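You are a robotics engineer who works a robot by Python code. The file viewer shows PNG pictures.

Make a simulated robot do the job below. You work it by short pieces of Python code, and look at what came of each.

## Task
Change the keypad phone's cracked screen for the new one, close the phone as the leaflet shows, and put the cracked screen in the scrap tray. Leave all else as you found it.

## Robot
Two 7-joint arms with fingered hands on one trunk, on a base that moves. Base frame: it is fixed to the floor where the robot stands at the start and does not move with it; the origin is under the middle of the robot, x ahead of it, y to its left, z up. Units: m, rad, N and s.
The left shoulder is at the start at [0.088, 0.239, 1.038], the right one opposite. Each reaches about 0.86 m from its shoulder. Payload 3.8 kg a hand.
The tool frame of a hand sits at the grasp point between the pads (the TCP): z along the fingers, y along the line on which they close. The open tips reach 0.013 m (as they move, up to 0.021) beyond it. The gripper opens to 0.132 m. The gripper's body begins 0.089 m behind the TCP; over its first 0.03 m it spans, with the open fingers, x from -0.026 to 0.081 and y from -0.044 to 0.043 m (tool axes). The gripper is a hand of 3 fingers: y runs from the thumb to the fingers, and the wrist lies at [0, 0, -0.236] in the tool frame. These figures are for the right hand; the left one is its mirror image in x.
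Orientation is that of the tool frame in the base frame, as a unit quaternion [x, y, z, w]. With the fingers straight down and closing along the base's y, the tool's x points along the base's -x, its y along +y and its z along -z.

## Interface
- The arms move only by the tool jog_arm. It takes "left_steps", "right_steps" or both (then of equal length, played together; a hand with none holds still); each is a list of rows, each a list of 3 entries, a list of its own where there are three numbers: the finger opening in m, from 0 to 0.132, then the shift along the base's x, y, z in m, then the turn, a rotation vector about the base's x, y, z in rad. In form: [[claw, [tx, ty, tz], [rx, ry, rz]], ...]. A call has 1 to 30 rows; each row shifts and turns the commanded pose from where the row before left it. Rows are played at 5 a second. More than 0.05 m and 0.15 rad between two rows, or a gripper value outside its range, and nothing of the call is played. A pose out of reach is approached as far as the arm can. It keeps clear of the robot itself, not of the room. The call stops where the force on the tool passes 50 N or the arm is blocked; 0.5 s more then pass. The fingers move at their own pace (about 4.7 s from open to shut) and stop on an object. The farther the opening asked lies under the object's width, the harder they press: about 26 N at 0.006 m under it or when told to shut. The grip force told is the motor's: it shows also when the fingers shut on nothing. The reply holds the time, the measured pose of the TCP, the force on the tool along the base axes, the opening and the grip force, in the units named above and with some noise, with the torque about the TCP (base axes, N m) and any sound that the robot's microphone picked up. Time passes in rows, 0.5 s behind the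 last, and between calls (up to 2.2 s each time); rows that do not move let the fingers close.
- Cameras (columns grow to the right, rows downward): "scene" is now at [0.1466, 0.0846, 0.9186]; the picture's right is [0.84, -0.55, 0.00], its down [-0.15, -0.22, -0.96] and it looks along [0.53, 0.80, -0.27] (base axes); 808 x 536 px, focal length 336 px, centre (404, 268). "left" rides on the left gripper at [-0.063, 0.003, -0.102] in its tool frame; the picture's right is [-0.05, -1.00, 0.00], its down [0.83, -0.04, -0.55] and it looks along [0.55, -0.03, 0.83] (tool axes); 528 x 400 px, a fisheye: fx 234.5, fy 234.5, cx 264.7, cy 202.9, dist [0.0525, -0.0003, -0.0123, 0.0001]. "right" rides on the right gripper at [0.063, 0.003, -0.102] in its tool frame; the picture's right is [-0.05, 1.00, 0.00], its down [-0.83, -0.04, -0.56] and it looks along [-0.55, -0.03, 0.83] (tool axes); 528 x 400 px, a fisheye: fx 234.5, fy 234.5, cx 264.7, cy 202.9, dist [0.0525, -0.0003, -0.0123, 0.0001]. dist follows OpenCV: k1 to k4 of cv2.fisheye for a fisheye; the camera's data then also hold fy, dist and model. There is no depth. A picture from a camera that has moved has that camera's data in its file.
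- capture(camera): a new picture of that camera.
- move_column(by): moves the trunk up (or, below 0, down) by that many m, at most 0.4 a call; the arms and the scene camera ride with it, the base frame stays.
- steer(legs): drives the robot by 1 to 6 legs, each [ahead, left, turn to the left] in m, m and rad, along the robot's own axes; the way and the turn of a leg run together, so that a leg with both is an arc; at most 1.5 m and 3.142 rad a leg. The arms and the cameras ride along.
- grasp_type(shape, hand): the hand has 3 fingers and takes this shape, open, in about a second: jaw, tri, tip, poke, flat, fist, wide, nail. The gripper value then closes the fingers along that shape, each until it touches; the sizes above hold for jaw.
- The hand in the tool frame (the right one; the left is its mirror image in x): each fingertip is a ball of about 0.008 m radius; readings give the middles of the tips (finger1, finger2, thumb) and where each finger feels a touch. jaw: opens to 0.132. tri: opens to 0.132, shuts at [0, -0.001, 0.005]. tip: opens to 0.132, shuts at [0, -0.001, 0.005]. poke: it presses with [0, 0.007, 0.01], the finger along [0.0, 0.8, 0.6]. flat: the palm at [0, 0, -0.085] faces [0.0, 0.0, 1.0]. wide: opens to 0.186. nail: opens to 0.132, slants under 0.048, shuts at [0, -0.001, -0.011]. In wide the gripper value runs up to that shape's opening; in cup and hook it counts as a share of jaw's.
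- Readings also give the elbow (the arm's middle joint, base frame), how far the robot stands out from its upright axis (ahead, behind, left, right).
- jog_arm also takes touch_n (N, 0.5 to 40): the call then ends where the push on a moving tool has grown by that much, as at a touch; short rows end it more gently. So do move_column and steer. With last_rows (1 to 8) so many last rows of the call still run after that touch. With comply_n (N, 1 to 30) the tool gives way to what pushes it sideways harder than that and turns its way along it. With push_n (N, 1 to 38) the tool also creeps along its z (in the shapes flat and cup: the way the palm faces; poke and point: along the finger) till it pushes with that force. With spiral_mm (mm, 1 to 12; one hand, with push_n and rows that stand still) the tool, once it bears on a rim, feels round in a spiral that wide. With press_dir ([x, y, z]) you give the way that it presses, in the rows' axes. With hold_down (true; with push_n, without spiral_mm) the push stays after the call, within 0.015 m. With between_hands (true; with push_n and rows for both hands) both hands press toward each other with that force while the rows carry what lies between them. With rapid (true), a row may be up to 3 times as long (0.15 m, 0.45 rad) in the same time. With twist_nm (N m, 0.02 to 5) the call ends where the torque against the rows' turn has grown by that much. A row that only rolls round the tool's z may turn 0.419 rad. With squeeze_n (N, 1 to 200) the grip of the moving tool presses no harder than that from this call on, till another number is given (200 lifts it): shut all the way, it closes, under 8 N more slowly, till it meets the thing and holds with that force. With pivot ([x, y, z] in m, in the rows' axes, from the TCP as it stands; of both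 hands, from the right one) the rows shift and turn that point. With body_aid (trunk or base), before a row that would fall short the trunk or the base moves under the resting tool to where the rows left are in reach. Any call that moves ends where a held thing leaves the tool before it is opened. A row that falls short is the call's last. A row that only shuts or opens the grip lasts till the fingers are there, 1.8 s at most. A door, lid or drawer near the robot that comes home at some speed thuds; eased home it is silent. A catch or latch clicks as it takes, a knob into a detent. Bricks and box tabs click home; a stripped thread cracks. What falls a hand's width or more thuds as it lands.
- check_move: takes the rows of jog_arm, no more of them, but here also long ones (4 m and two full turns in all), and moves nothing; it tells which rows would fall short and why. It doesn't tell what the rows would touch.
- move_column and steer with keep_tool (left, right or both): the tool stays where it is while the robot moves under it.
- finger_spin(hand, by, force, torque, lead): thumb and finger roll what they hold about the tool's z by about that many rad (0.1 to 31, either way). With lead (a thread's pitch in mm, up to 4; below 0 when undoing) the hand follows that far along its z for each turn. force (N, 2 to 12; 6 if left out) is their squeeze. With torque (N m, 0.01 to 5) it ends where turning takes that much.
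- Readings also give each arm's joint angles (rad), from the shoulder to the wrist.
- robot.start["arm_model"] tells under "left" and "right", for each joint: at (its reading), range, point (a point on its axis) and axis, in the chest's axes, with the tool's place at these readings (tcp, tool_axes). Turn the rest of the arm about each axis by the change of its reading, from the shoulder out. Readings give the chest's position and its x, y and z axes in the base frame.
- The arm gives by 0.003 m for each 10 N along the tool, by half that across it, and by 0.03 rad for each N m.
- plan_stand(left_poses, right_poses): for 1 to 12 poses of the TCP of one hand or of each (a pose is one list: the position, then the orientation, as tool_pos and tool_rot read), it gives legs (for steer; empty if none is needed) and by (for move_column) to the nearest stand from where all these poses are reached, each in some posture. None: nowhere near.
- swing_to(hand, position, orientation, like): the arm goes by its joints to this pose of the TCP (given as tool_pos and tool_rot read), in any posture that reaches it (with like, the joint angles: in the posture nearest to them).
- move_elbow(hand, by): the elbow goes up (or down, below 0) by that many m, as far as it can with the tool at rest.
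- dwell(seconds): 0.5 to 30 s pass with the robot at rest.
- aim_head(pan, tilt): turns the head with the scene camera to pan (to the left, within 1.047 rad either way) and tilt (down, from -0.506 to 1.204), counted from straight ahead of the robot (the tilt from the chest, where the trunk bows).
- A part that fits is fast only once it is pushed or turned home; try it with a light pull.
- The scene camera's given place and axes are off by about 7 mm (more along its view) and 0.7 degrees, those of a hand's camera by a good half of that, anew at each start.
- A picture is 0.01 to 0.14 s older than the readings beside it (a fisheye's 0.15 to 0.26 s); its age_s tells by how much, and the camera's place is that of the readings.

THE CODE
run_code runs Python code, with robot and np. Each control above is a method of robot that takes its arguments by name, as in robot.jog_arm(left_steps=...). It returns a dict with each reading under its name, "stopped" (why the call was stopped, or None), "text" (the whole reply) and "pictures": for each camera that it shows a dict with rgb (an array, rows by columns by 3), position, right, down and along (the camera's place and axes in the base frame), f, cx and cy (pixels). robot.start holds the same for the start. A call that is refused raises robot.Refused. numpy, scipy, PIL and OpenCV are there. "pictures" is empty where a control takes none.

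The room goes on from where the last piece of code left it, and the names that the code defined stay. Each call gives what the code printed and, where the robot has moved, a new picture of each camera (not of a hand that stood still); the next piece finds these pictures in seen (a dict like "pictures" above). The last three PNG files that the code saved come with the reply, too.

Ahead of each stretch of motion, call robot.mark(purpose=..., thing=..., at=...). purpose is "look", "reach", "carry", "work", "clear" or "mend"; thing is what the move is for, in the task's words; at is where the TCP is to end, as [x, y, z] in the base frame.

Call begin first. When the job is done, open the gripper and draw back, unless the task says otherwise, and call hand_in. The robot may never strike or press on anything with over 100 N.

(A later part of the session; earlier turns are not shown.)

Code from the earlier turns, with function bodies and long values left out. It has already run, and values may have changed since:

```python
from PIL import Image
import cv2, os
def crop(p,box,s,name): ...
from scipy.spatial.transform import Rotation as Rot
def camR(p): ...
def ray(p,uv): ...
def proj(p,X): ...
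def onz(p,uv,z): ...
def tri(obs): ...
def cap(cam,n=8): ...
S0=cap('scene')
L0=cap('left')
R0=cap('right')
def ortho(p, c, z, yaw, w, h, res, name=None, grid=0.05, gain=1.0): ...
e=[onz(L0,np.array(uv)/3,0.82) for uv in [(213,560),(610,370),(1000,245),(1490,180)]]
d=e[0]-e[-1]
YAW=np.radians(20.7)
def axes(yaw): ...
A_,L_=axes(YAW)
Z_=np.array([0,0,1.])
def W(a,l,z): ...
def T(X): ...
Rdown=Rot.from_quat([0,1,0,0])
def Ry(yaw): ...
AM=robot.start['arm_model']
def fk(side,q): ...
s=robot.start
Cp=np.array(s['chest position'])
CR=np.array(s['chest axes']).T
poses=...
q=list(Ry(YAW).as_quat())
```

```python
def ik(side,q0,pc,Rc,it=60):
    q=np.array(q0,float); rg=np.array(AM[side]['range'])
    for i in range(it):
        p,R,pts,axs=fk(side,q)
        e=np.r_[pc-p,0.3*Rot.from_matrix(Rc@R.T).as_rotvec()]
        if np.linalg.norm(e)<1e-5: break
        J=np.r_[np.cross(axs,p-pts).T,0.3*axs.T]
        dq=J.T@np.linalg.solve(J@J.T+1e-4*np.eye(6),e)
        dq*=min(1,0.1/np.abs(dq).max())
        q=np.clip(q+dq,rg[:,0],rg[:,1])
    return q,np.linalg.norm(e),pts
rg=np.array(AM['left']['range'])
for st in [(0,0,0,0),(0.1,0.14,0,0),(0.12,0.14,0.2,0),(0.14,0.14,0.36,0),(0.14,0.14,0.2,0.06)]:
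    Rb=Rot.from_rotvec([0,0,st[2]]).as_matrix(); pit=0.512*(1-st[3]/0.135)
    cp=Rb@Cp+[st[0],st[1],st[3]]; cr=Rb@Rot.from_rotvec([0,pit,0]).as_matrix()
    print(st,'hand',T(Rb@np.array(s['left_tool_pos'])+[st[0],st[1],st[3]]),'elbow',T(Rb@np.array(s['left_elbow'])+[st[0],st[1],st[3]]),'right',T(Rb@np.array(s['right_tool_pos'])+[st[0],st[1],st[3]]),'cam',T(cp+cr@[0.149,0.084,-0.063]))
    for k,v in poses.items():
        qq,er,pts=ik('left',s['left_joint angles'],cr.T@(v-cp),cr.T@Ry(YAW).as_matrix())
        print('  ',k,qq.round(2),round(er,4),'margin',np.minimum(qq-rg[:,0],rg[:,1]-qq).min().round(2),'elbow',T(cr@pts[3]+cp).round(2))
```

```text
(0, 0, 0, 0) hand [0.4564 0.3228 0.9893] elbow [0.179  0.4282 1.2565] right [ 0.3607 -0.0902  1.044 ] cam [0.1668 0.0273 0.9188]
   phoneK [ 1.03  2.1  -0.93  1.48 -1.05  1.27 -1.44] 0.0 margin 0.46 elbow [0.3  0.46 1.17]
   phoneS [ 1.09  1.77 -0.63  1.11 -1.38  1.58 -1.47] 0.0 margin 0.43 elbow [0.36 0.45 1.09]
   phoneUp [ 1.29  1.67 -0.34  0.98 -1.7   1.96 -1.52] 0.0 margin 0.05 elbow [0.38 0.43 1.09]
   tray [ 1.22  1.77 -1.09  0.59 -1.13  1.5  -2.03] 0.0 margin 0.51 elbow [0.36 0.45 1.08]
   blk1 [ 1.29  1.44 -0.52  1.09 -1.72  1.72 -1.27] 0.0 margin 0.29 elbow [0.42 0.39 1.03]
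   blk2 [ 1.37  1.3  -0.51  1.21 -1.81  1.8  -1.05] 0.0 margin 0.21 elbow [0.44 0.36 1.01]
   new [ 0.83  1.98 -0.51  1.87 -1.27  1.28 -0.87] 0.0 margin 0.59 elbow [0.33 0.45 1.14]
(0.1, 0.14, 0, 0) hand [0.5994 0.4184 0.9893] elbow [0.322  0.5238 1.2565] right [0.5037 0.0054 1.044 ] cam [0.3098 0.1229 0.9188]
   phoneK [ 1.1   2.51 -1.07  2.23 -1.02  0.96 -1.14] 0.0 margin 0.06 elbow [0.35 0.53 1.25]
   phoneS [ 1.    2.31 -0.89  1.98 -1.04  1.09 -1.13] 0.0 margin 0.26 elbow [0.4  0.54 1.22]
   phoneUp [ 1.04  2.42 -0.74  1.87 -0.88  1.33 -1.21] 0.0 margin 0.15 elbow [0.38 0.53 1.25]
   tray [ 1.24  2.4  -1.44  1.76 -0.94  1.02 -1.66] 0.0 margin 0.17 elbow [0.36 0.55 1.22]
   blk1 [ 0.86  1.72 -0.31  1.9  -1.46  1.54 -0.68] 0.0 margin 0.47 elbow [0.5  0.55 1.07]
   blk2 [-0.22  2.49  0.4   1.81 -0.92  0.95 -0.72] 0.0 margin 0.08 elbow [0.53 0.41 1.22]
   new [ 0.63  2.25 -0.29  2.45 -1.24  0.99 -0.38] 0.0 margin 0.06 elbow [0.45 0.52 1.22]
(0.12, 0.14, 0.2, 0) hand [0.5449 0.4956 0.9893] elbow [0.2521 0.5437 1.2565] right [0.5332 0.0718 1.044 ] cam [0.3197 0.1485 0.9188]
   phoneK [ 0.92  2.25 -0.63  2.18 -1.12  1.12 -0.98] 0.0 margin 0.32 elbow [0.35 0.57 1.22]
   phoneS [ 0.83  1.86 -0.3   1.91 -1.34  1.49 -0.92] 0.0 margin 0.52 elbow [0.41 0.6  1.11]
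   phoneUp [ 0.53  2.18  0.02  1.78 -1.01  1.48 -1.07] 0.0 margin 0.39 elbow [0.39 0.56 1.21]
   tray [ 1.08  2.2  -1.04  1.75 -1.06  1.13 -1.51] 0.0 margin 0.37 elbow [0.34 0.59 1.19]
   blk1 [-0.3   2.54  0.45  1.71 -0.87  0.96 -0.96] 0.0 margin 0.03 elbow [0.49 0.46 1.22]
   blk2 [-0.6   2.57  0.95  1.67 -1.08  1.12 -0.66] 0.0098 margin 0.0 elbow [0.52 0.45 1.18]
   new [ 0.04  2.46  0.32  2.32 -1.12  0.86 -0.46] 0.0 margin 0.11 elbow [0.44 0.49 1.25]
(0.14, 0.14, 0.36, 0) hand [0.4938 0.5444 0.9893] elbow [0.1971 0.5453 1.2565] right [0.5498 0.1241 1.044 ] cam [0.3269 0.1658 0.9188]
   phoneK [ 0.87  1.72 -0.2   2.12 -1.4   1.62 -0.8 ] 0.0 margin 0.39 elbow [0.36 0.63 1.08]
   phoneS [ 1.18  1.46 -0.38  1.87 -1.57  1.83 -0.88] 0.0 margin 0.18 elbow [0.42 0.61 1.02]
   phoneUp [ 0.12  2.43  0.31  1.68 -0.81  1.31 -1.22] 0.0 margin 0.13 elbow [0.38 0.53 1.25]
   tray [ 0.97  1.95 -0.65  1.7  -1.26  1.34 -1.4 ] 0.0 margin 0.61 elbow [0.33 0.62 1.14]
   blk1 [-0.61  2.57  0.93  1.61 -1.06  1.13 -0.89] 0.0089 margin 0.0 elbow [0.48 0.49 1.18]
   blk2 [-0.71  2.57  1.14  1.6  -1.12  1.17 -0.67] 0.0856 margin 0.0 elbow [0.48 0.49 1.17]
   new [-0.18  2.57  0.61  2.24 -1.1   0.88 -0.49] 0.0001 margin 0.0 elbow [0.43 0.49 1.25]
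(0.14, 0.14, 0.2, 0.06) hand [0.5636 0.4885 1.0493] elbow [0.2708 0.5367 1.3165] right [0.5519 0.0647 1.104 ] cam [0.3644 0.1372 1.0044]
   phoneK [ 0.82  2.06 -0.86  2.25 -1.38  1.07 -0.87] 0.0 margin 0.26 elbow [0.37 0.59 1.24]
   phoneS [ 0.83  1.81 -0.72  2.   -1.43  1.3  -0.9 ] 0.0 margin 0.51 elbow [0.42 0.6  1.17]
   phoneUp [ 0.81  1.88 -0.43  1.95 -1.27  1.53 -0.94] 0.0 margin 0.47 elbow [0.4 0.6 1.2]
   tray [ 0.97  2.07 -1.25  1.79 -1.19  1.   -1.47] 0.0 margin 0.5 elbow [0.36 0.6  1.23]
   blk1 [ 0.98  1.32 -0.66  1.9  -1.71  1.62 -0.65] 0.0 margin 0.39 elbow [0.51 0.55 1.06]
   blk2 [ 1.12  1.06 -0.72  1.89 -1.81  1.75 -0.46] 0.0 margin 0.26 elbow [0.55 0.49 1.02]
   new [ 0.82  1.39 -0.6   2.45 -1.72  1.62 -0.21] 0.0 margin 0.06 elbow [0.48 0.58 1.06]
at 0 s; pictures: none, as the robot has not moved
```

```python
LOG=[]
def show(r,side='left'):
    global last
    last=r; LOG.append({k:v for k,v in r.items() if k!='pictures'})
    p=np.array(r[side+'_tool_pos']); R=Rot.from_quat(r[side+'_tool_rot'])
    rv=(R*Ry(YAW).inv()).as_rotvec()
    print('t',r['time_s'],'stop',r['stopped'],'T',T(p),'rot(deg,T)',np.degrees(T(rv)).round(2),'F',T(np.array(r[side+'_wrist_force'])).round(1),'M',T(np.array(r[side+'_torque'])).round(2),'gap',r[side+'_finger_gap'],'grip',r[side+'_gripper_force'],'elbow',T(np.array(r[side+'_elbow'])).round(2))
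    known=set(robot.start.keys())
    for k,v in r.items():
        if k not in known: print('   ',k,v)
robot.mark(purpose='reach',thing='keypad phone',at=[0.388,0.538,0.989])
r=robot.steer(legs=[[0.075,0.075,0.0]]); show(r); print(r['text'])
S1=cap('scene'); L1=cap('left'); R1=cap('right')
crop(L1,(0,0,528,400),3,'a.png')
crop(S1,(200,60,640,300),3.6,'b.png')
```

```text
t 1.8 stop None T [0.5527 0.3671 0.9899] rot(deg,T) [  0.     0.   -20.81] F [-0.5 -0.   0. ] M [-0.02  0.05  0.01] gap 0.1317 grip 0.1 elbow [0.27 0.48 1.26]
time_s: 1.8
left_tool_pos: [0.3873, 0.5388, 0.9899]
left_tool_rot: [0.001, 1.0, 0.0, 0.0]
left_wrist_force: [-0.5, -0.2, 0.0]
left_torque: [-0.04, 0.04, 0.01]
left_finger_gap: 0.1317
left_gripper_force: 0.1
left_shape: jaw
left_fingertips: [[-0.0118, 0.0741, 0.0048], [0.012, 0.0744, 0.0044], [0.0001, -0.0748, 0.0043]]
left_joint angles: [1.241, 2.555, -0.777, 2.065, -0.834, 1.401, -1.491]
left_elbow: [0.0859, 0.5414, 1.2603]
right_tool_pos: [0.4452, 0.1175, 1.0428]
right_tool_rot: [0.002, 1.0, 0.001, 0.0]
right_wrist_force: [-0.5, 0.3, 0.9]
right_torque: [0.01, -0.03, -0.01]
right_finger_gap: 0.1317
right_gripper_force: 0.0
right_shape: jaw
right_fingertips: [[0.0126, 0.0738, 0.0048], [-0.0122, 0.0739, 0.0049], [-0.0001, -0.0746, 0.0037]]
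right_joint angles: [2.353, 0.602, -0.963, 1.726, 1.965, -1.915, 0.206]
right_elbow: [0.4733, -0.1578, 1.1699]
trunk travel left (down, up): [-0.347, 0.135]
robot x, y, heading: [0.074, 0.0767, -0.001]
stands out: [0.465, 0.28, 0.547, 0.308]
chest position: [0.1212, 0.0758, 1.0458]
chest axes: [[0.8719, 0.0001, -0.4896], [0.0, 1.0, 0.0002], [0.4896, -0.0002, 0.8719]]
head pan, tilt: [0.988, 0.269]
at 2 s; pictures: scene, right, left, a.png, b.png
```

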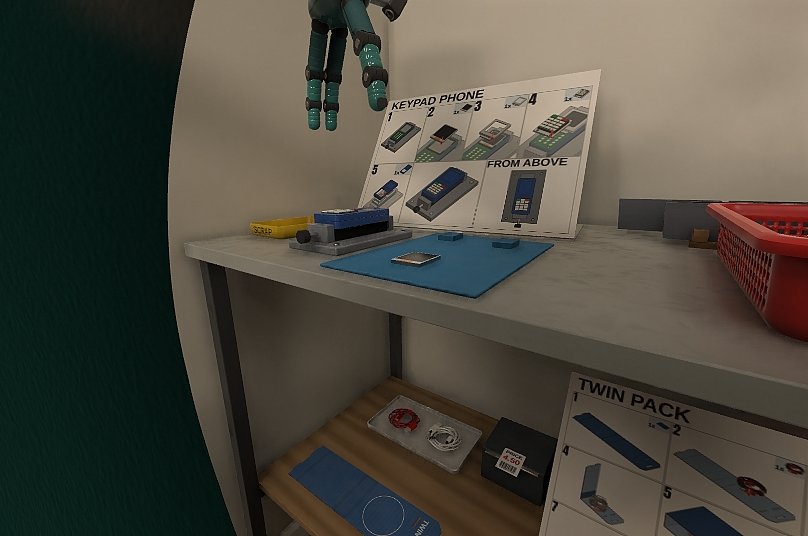

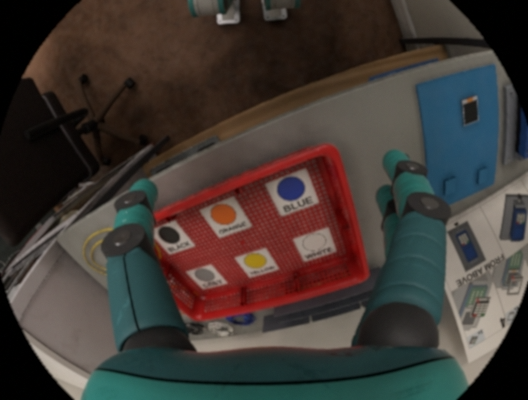

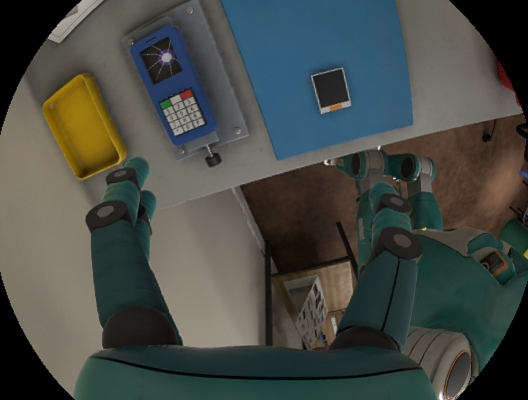

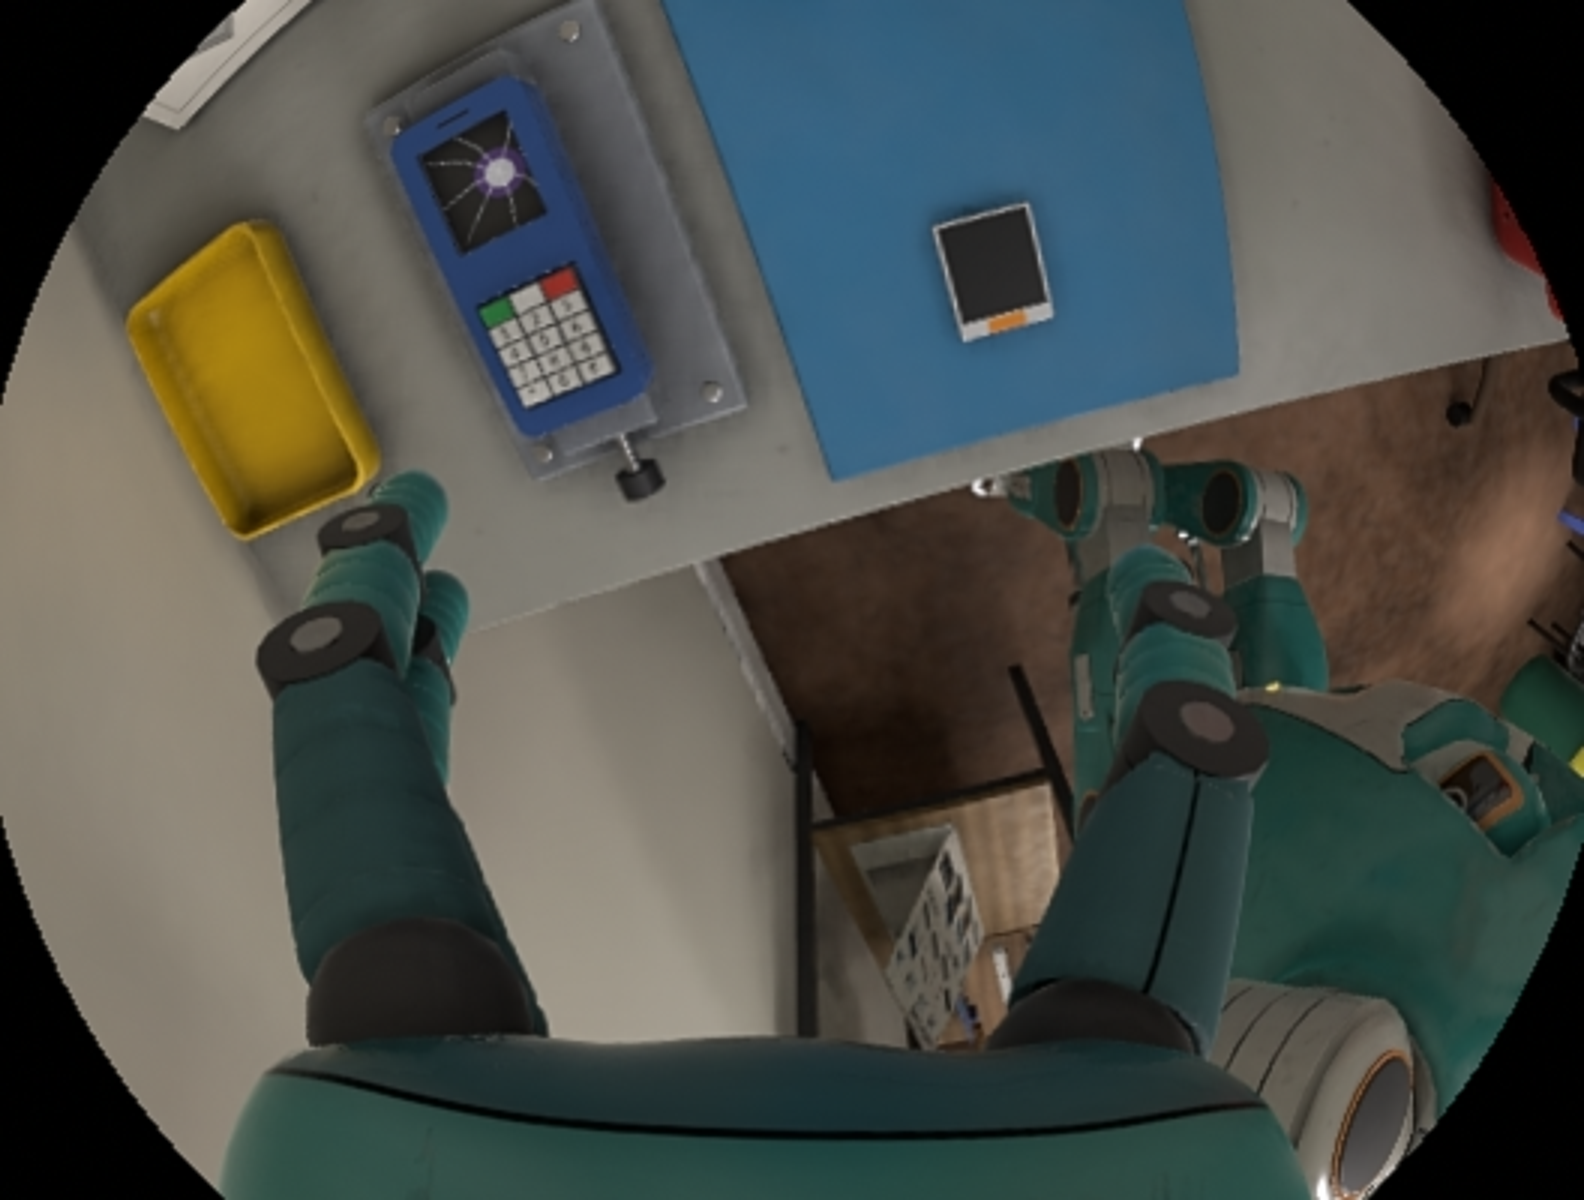

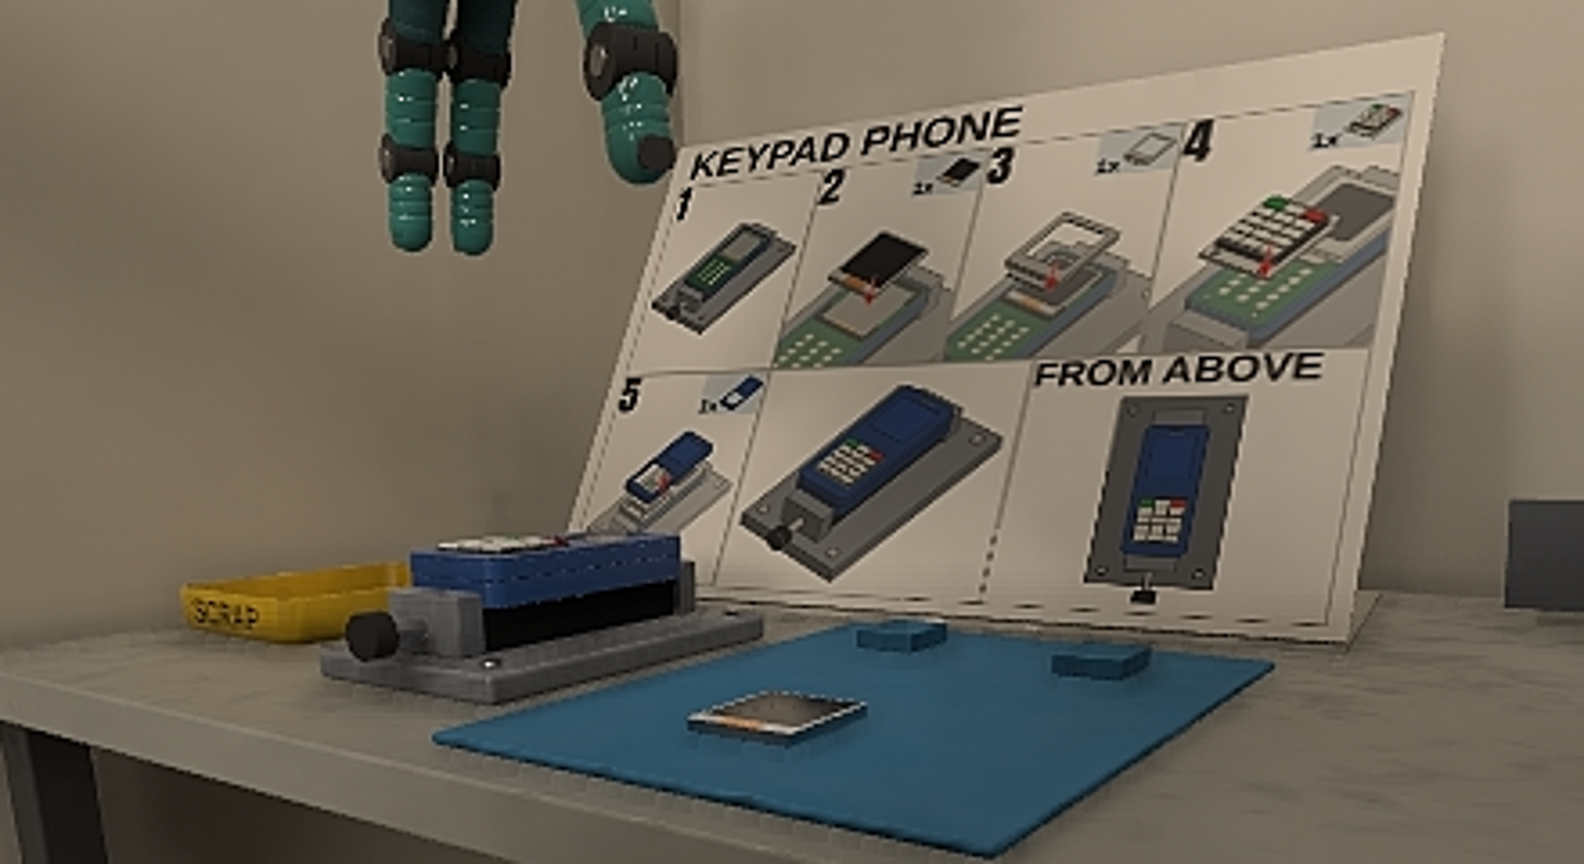

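```python
def zoom(p,box,s,name,gain=1.0,step=10,gamma=1.0,marks=None):
    x0,y0,x1,y1=box
    src=p.get('f32',p['rgb'].astype(np.float32))[y0:y1,x0:x1]
    im=cv2.resize(src,None,fx=s,fy=s,interpolation=cv2.INTER_CUBIC)
    im=np.ascontiguousarray(np.clip(255*(np.clip(im,0,255)/255*gain)**gamma,0,255).astype(np.uint8))
    if step:
        for x in range((x0//step+1)*step,x1,step):
            X=int((x-x0+.5)*s); cv2.line(im,(X,0),(X,8),(255,255,0)); cv2.putText(im,str(x),(X-12,20),0,.4,(255,255,0))
        for y in range((y0//step+1)*step,y1,step):
            Y=int((y-y0+.5)*s); cv2.line(im,(0,Y),(8,Y),(255,255,0)); cv2.putText(im,str(y),(10,Y+4),0,.4,(255,255,0))
    if marks is not None:
        for m in marks: cv2.circle(im,(int((m[0]-x0+.5)*s),int((m[1]-y0+.5)*s)),2,(255,0,0),-1)
    if name: Image.fromarray(im).save(name)
    return im
zoom(S1,(410,85,600,170),8,'a.png',1.3,0)
zoom(S1,(285,195,420,262),11,'b.png',1.6)
zoom(L1,(115,0,255,175),7,'c.png',1.3)
```

```text
at 2 s; pictures: a.png, b.png, c.png
```

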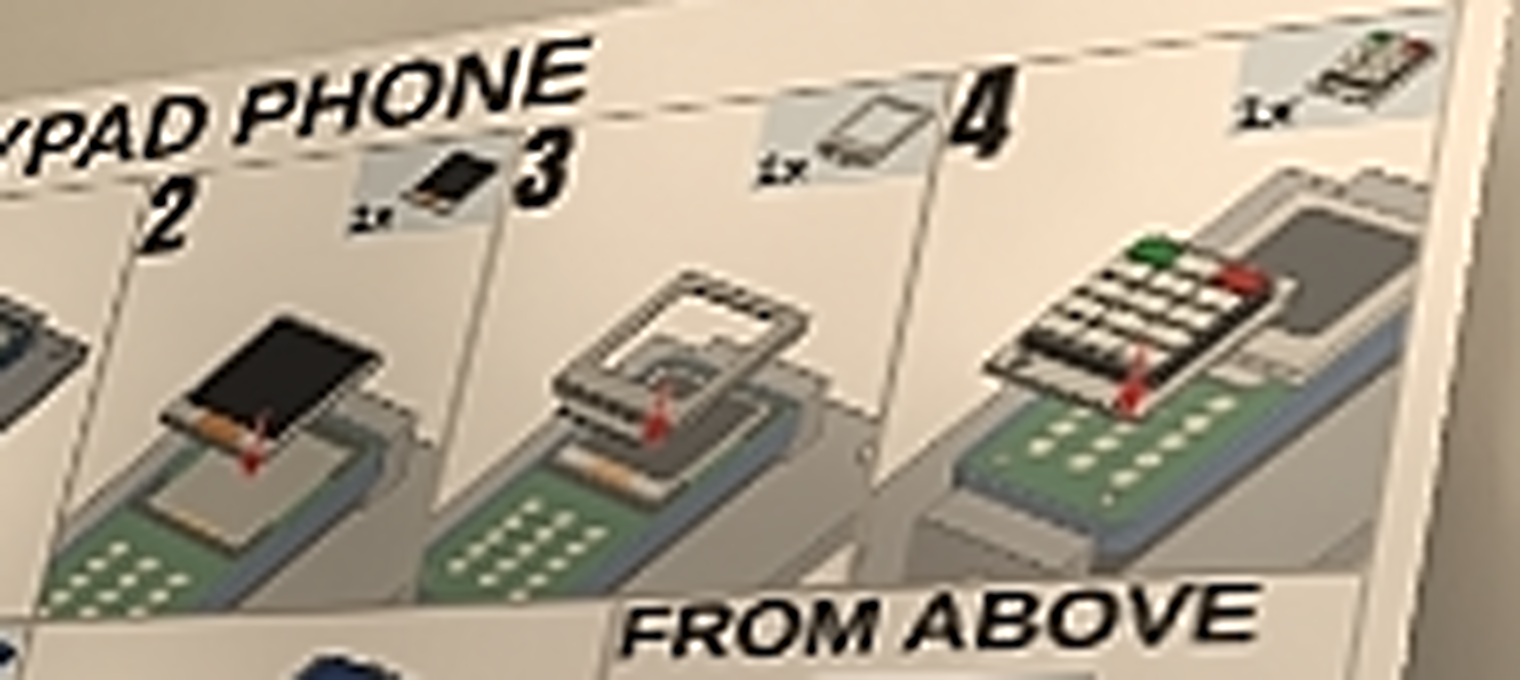

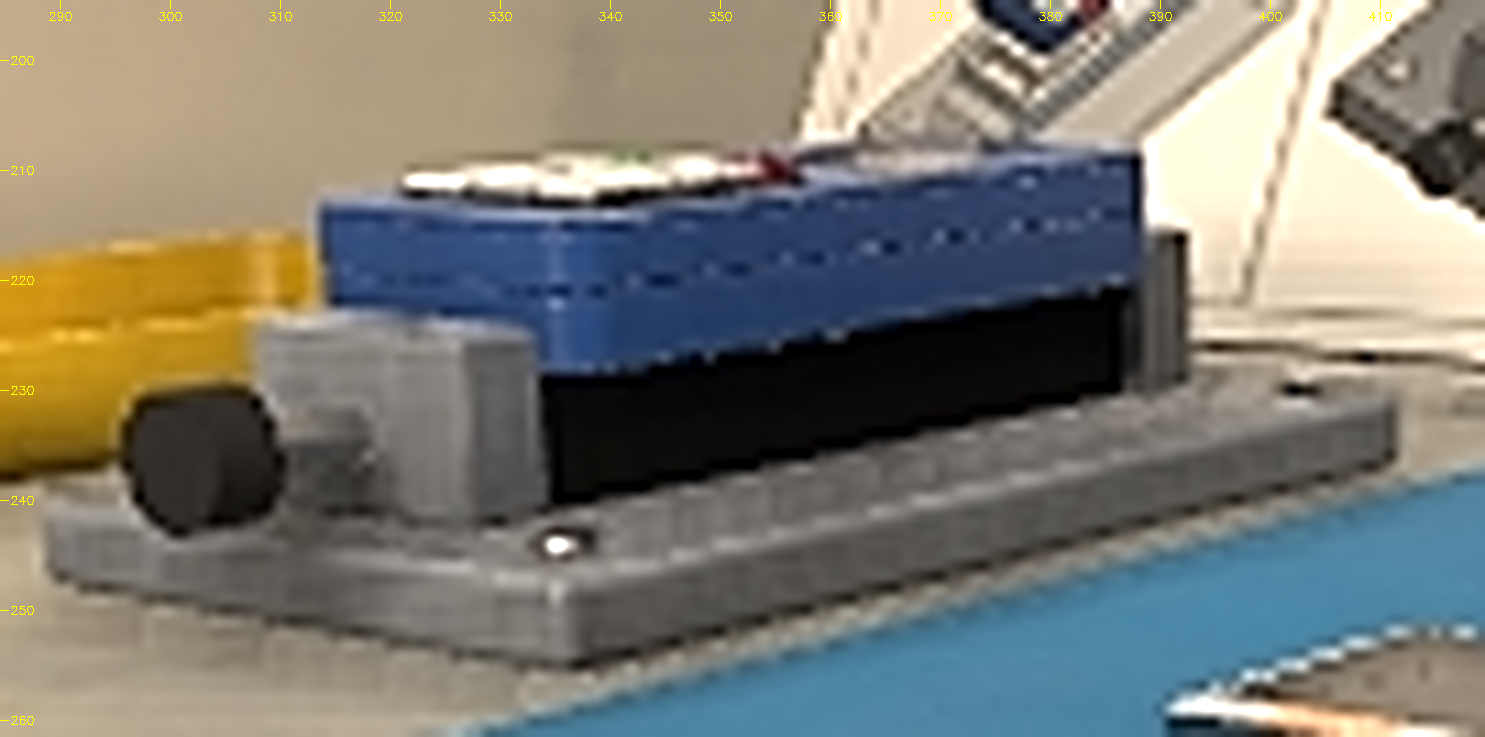

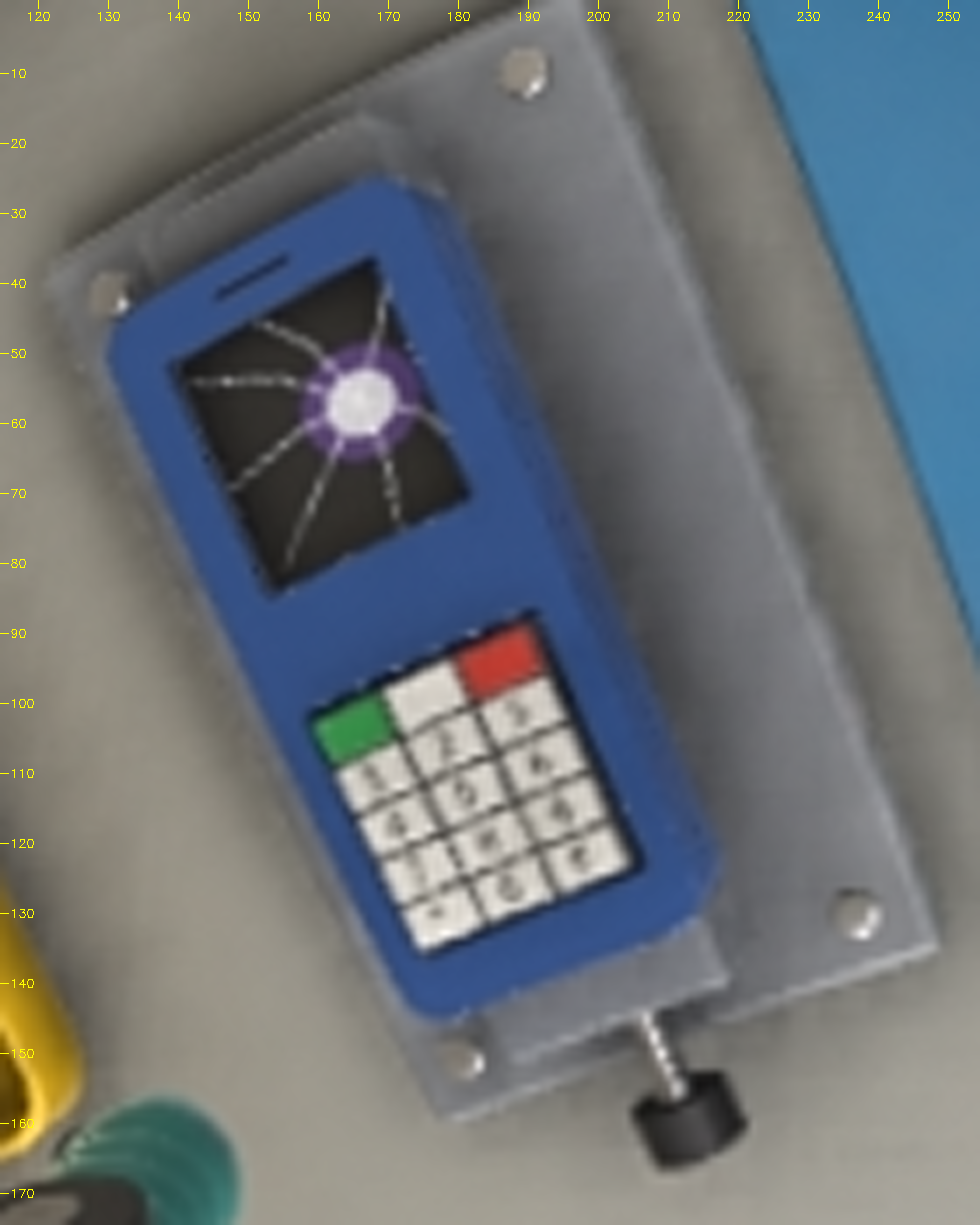

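```python
def blob(p,uv,rad,score):
    x,y=int(round(uv[0])),int(round(uv[1])); x0=max(x-rad,0); y0=max(y-rad,0)
    f=p['f32'][y0:y+rad+1,x0:x+rad+1]; w=score(f); m=np.percentile(w,99); w=np.clip((w-0.3*m)/(0.4*m),0,1)
    yy,xx=np.mgrid[:w.shape[0],:w.shape[1]]
    return np.array([(w*xx).sum()/w.sum()+x0,(w*yy).sum()/w.sum()+y0])
sred=lambda f:f[...,0]-np.maximum(f[...,1],f[...,2]); sgreen=lambda f:f[...,1]-np.maximum(f[...,0],f[...,2]); sor=lambda f:f[...,0]-f[...,2]
for nm,sc_,u0,u1,rad in [('red',sred,(114,29),(185,94),9),('green',sgreen,(97,41),(165,103),9),('orange',sor,(275,35),(336,107),10)]:
    b0=blob(L0,u0,rad,sc_); b1=blob(L1,u1,rad,sc_); X,e=tri([(L0,b0),(L1,b1)]); print(nm,b0,b1,T(X),e)
X,e=tri([(L1,(185.5,94)),(S1,(354,209.5))]); print(T(X),e)
i0=ortho(L0,W(.62,.447,0),0.868,YAW,0.12,0.2,0.0002,None,0.01,1.3)
i1=ortho(L1,W(.62,.447,0),0.868,YAW,0.12,0.2,0.0002,None,0.01,1.3)
Image.fromarray(np.hstack([i0,i1])).save('a.png')
ortho(L1,W(.62,.42,0),0.822,YAW,0.6,0.36,0.0004,'b.png',0.02,1.2);
```

```text
red [113.6613  29.0347] [185.9099  94.2953] [0.6103 0.4272 0.8657] [array([-0.,  0.]), array([ 0., -0.])]
green [96.9167 41.4035] [165.4235 103.7756] [0.6101 0.4509 0.8654] [array([-0. ,  0.1]), array([ 0. , -0.1])]
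orange [274.6614  34.4657] [335.1868 106.5415] [0.5438 0.2846 0.8213] [array([-0.1,  0.1]), array([ 0.1, -0. ])]
[0.6144 0.4208 0.8722] [array([ 2.6, -5.3]), array([-3.7, -0.9])]
at 2 s; pictures: a.png, b.png
```

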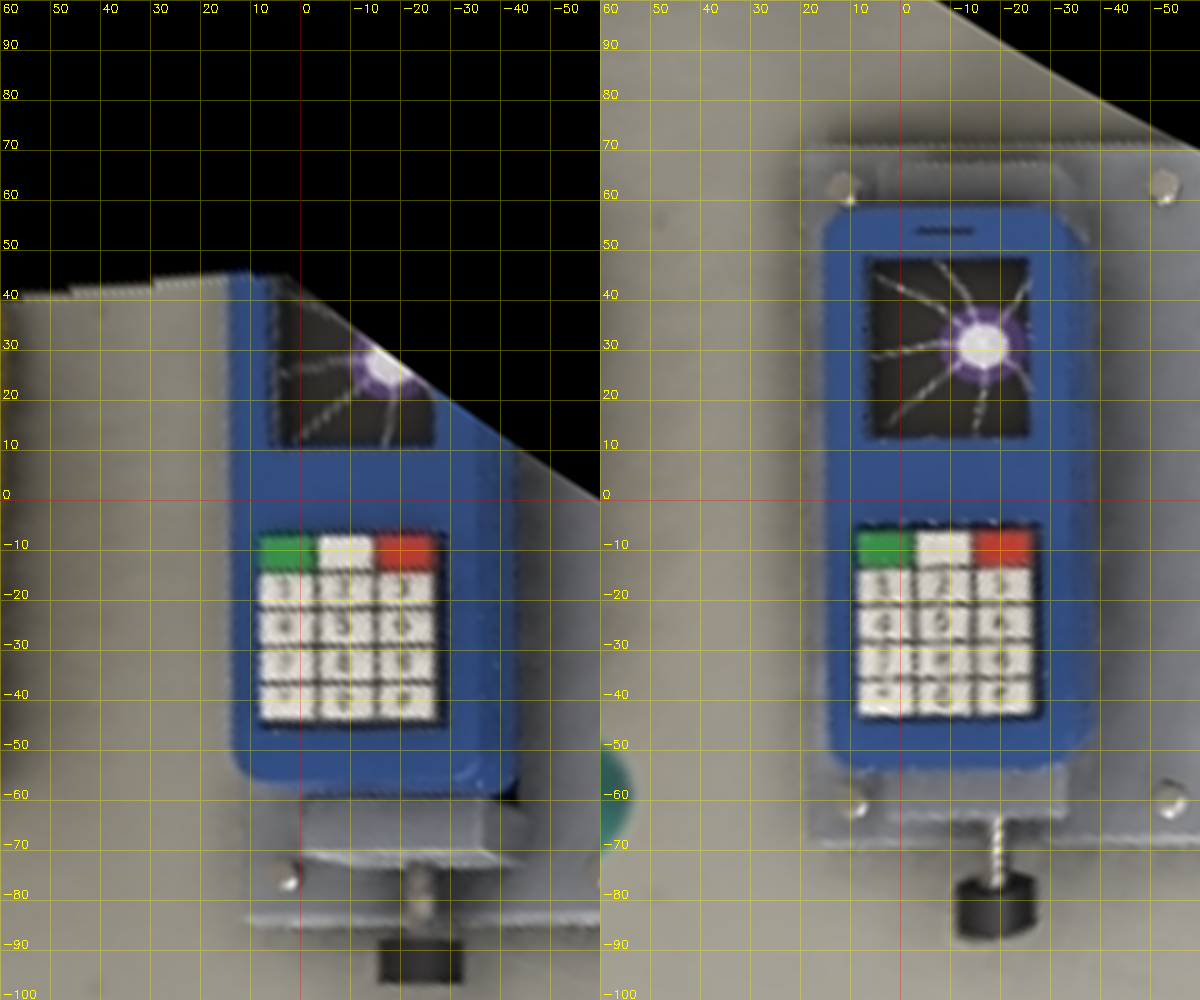

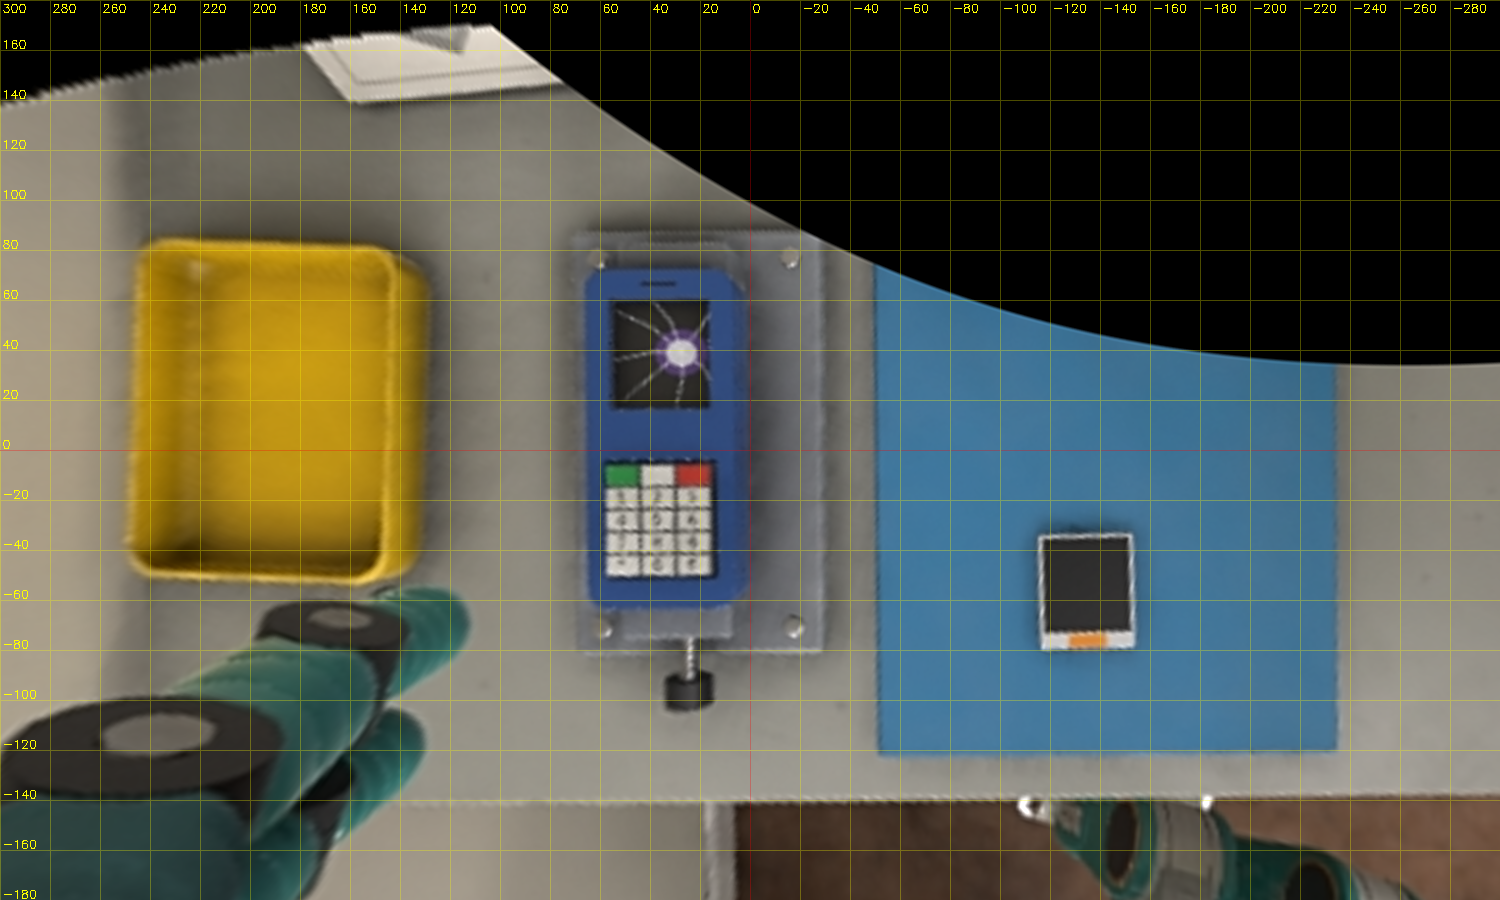

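```python
def cur(r=None):
    r=r or last
    return np.array(r['left_tool_pos']),Rot.from_quat(r['left_tool_rot'])
def ease(n):
    t=np.linspace(0,1,n+1); return 0.5*t+0.5*(3*t**2-2*t**3)
def rows_path(pts,gap,n,rv=np.zeros(3),rspan=(0,1),smooth=0):
    # pts: offsets in table axes (a,l,z) from the present commanded pose
    P=np.array([[0,0,0]]+[list(p) for p in pts],float)
    for k in range(smooth):
        Q=[P[0]]
        for i in range(len(P)-1):
            if i>0: Q.append(.75*P[i]+.25*P[i+1])
            if i<len(P)-2: Q.append(.25*P[i]+.75*P[i+1])
        Q.append(P[-1]); P=np.array(Q)
    sL=np.r_[0,np.cumsum(np.linalg.norm(np.diff(P,axis=0),axis=1))]
    u=ease(n); X=np.stack([np.interp(u*sL[-1],sL,P[:,i]) for i in range(3)],1)
    ur=np.clip((u-rspan[0])/(rspan[1]-rspan[0]),0,1)
    g=gap if np.ndim(gap) else [gap]*n
    return [[float(g[i]),[float(x) for x in W(*(X[i+1]-X[i]))],[float(x) for x in np.array(rv)*(ur[i+1]-ur[i])]] for i in range(n)]
VIEW={}
def look(name):
    p=cap('left'); p['r']=LOG[-1]; s_=cap('scene'); s_['r']=LOG[-1]; VIEW[name]=(p,s_); return p,s_
L0['r']=S0['r']={k:v for k,v in robot.start.items() if k!='pictures'}; L1['r']=S1['r']=LOG[-1]
VIEW['0']=(L0,S0); VIEW['1']=(L1,S1)
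tgt=np.array([0.622,0.440,0.905]); p,R=cur()
rows=rows_path([tgt-T(p)],0.068,11,(Ry(np.radians(21))*R.inv()).as_rotvec())
print(robot.check_move(left_steps=rows)['text'])
robot.mark(purpose='reach',thing='front cover of the keypad phone',at=list(W(*tgt)))
r=robot.jog_arm(left_steps=rows); show(r); print(r['text'])
L2,S2=look('2')
zoom(L2,(130,0,400,300),4,'a.png',1.3)
zoom(S2,(285,140,420,262),9,'b.png',1.6);
```

```text
every row is in reach
left fingertips at the last pose, as now bent (base frame): [[0.41, 0.705, 0.9], [0.388, 0.696, 0.9], [0.453, 0.562, 0.901]]
t 4.4 stop None T [0.6224 0.4418 0.9051] rot(deg,T) [-0.23  0.04  0.5 ] F [-1.   1.1  0.1] M [ 0.01 -0.    0.02] gap 0.0682 grip 0.0 elbow [0.34 0.5  1.21]
    left joints allow a turn about the tool's z of [1.745, -4.538]
time_s: 4.4
left_tool_pos: [0.426, 0.6333, 0.9051]
left_tool_rot: [-0.184, 0.983, -0.002, 0.0]
left_wrist_force: [-1.3, 0.7, 0.1]
left_torque: [0.01, 0.0, 0.02]
left_finger_gap: 0.0682
left_gripper_force: 0.0
left_shape: jaw
left_fingertips: [[-0.0113, 0.0423, 0.0048], [0.0122, 0.0421, 0.0052], [0.0003, -0.0425, 0.0042]]
left_joint angles: [1.297, 2.307, -1.063, 1.829, -1.051, 1.307, -1.262]
left_elbow: [0.1395, 0.5906, 1.206]
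right_tool_pos: [0.4457, 0.118, 1.0427]
right_tool_rot: [0.002, 1.0, 0.001, 0.0]
right_wrist_force: [-0.2, 0.6, 0.6]
right_torque: [0.0, 0.02, 0.0]
right_finger_gap: 0.1317
right_gripper_force: 0.1
right_shape: jaw
right_fingertips: [[0.0126, 0.0738, 0.0048], [-0.0122, 0.0739, 0.0049], [-0.0001, -0.0746, 0.0037]]
right_joint angles: [2.354, 0.602, -0.963, 1.726, 1.965, -1.915, 0.206]
right_elbow: [0.4733, -0.1578, 1.1699]
left joints allow a turn about the tool's z of: [1.745, -4.538]
trunk travel left (down, up): [-0.347, 0.135]
robot x, y, heading: [0.0741, 0.0768, -0.001]
stands out: [0.465, 0.28, 0.631, 0.308]
chest position: [0.1216, 0.0762, 1.0456]
chest axes: [[0.8716, 0.0, -0.4902], [0.0, 1.0, 0.0], [0.4902, 0.0, 0.8716]]
head pan, tilt: [0.988, 0.271]
at 4 s; pictures: scene, left, a.png, b.png
```

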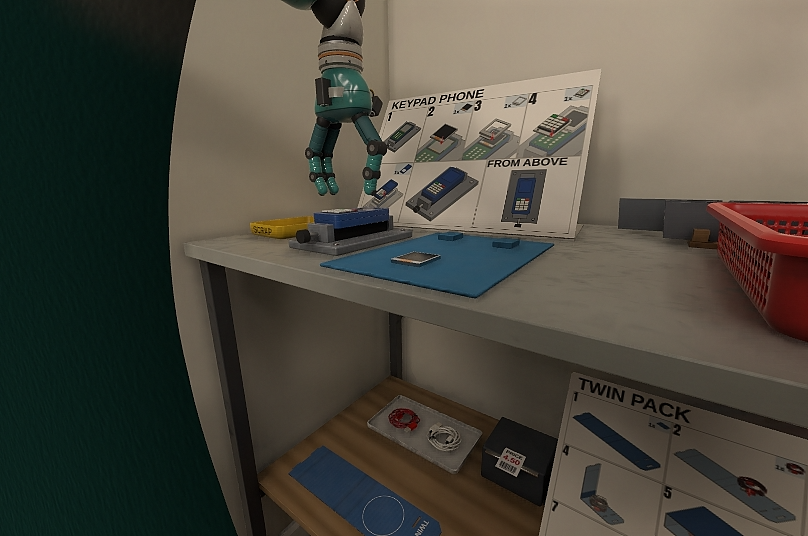

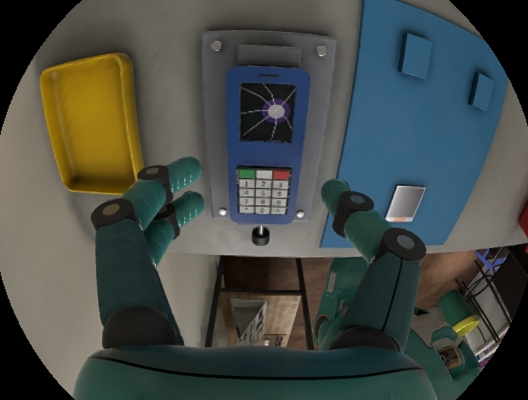

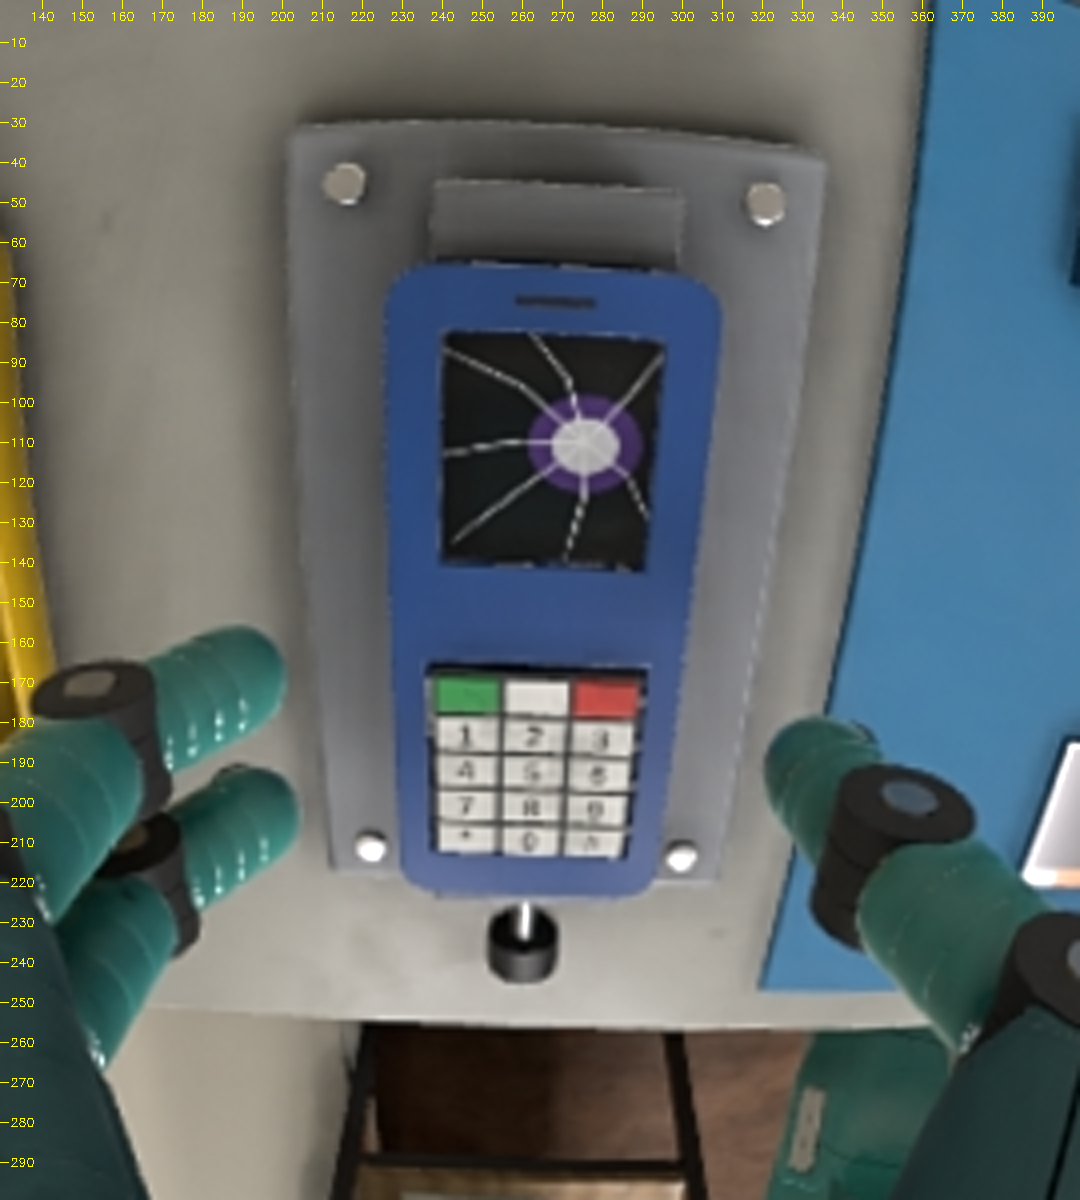

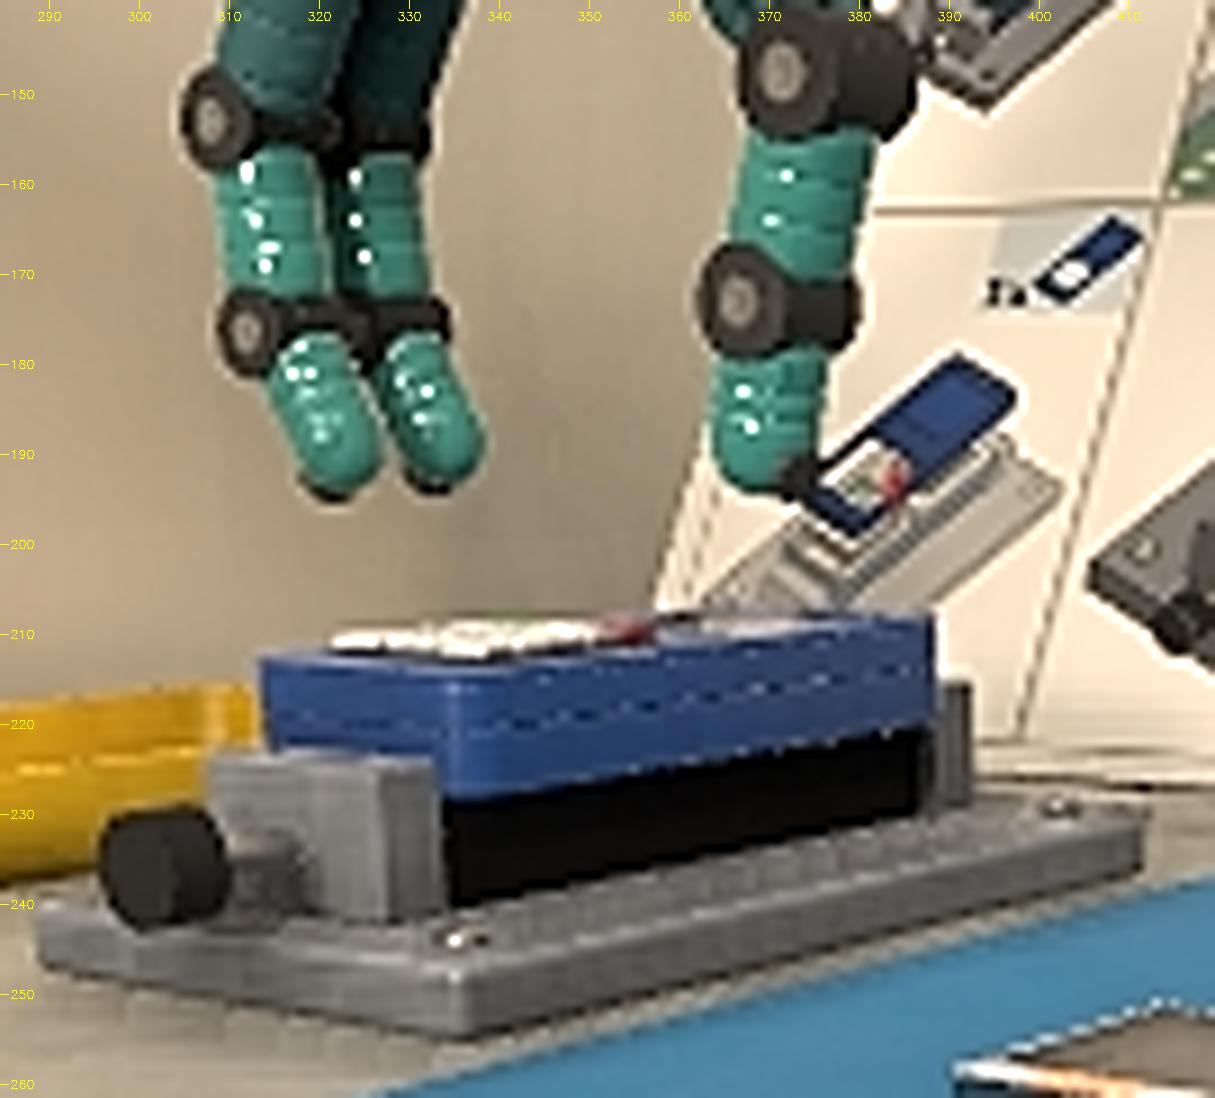

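```python
def tips_world(r):
    p,R=cur(r); return p+R.apply(np.array(r['left_fingertips']))
def ball_outline(p,c,rad,n=48):
    d=c-p['position']; D=np.linalg.norm(d); d/=D
    u=np.cross(d,[0.3,0.5,0.8]); u/=np.linalg.norm(u); v=np.cross(d,u); al=np.arcsin(rad/D); t=np.linspace(0,2*np.pi,n,endpoint=False)
    return proj(p,p['position']+np.cos(al)*d+np.sin(al)*(np.outer(np.cos(t),u)+np.outer(np.sin(t),v)))
def tipmarks(p): return np.vstack([ball_outline(p,c,rd) for c,rd in zip(tips_world(p['r']),[.008,.008,.0085])])
a=zoom(L2,(160,145,220,230),11,None,1.3,marks=tipmarks(L2)); b=zoom(L2,(305,145,365,230),11,None,1.3,marks=tipmarks(L2))
Image.fromarray(np.hstack([a,b])).save('a.png')
a=zoom(L1,(105,145,165,230),11,None,1.5,marks=tipmarks(L1)); b=zoom(L1,(355,145,415,230),11,None,2,marks=tipmarks(L1))
Image.fromarray(np.hstack([a,b])).save('b.png')
a=zoom(S2,(300,165,395,205),14,None,1.5,marks=tipmarks(S2)); b=zoom(S1,(300,90,395,135),14,None,1.5,marks=tipmarks(S1))
Image.fromarray(np.vstack([a,b])).save('c.png')
for k,(p_,s_) in VIEW.items():
    pp,RR=cur(p_['r']); print(RR.inv().apply(p_['position']-pp), (RR.inv()*Rot.from_matrix(camR(p_))).as_rotvec(), s_['position'],s_['along'])
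```

```text
[-0.0639  0.0038 -0.1027] [-0.4517  0.4754 -1.5733] [0.1466 0.0846 0.9186] [ 0.5303  0.8049 -0.2664]
[-0.0625  0.0032 -0.1011] [-0.4508  0.4755 -1.5747] [0.221  0.159  0.9187] [ 0.5303  0.805  -0.2661]
[-0.0622  0.0019 -0.1   ] [-0.4534  0.4741 -1.57  ] [0.2213 0.1594 0.9183] [ 0.5303  0.8049 -0.2664]
at 4 s; pictures: a.png, b.png, c.png
```

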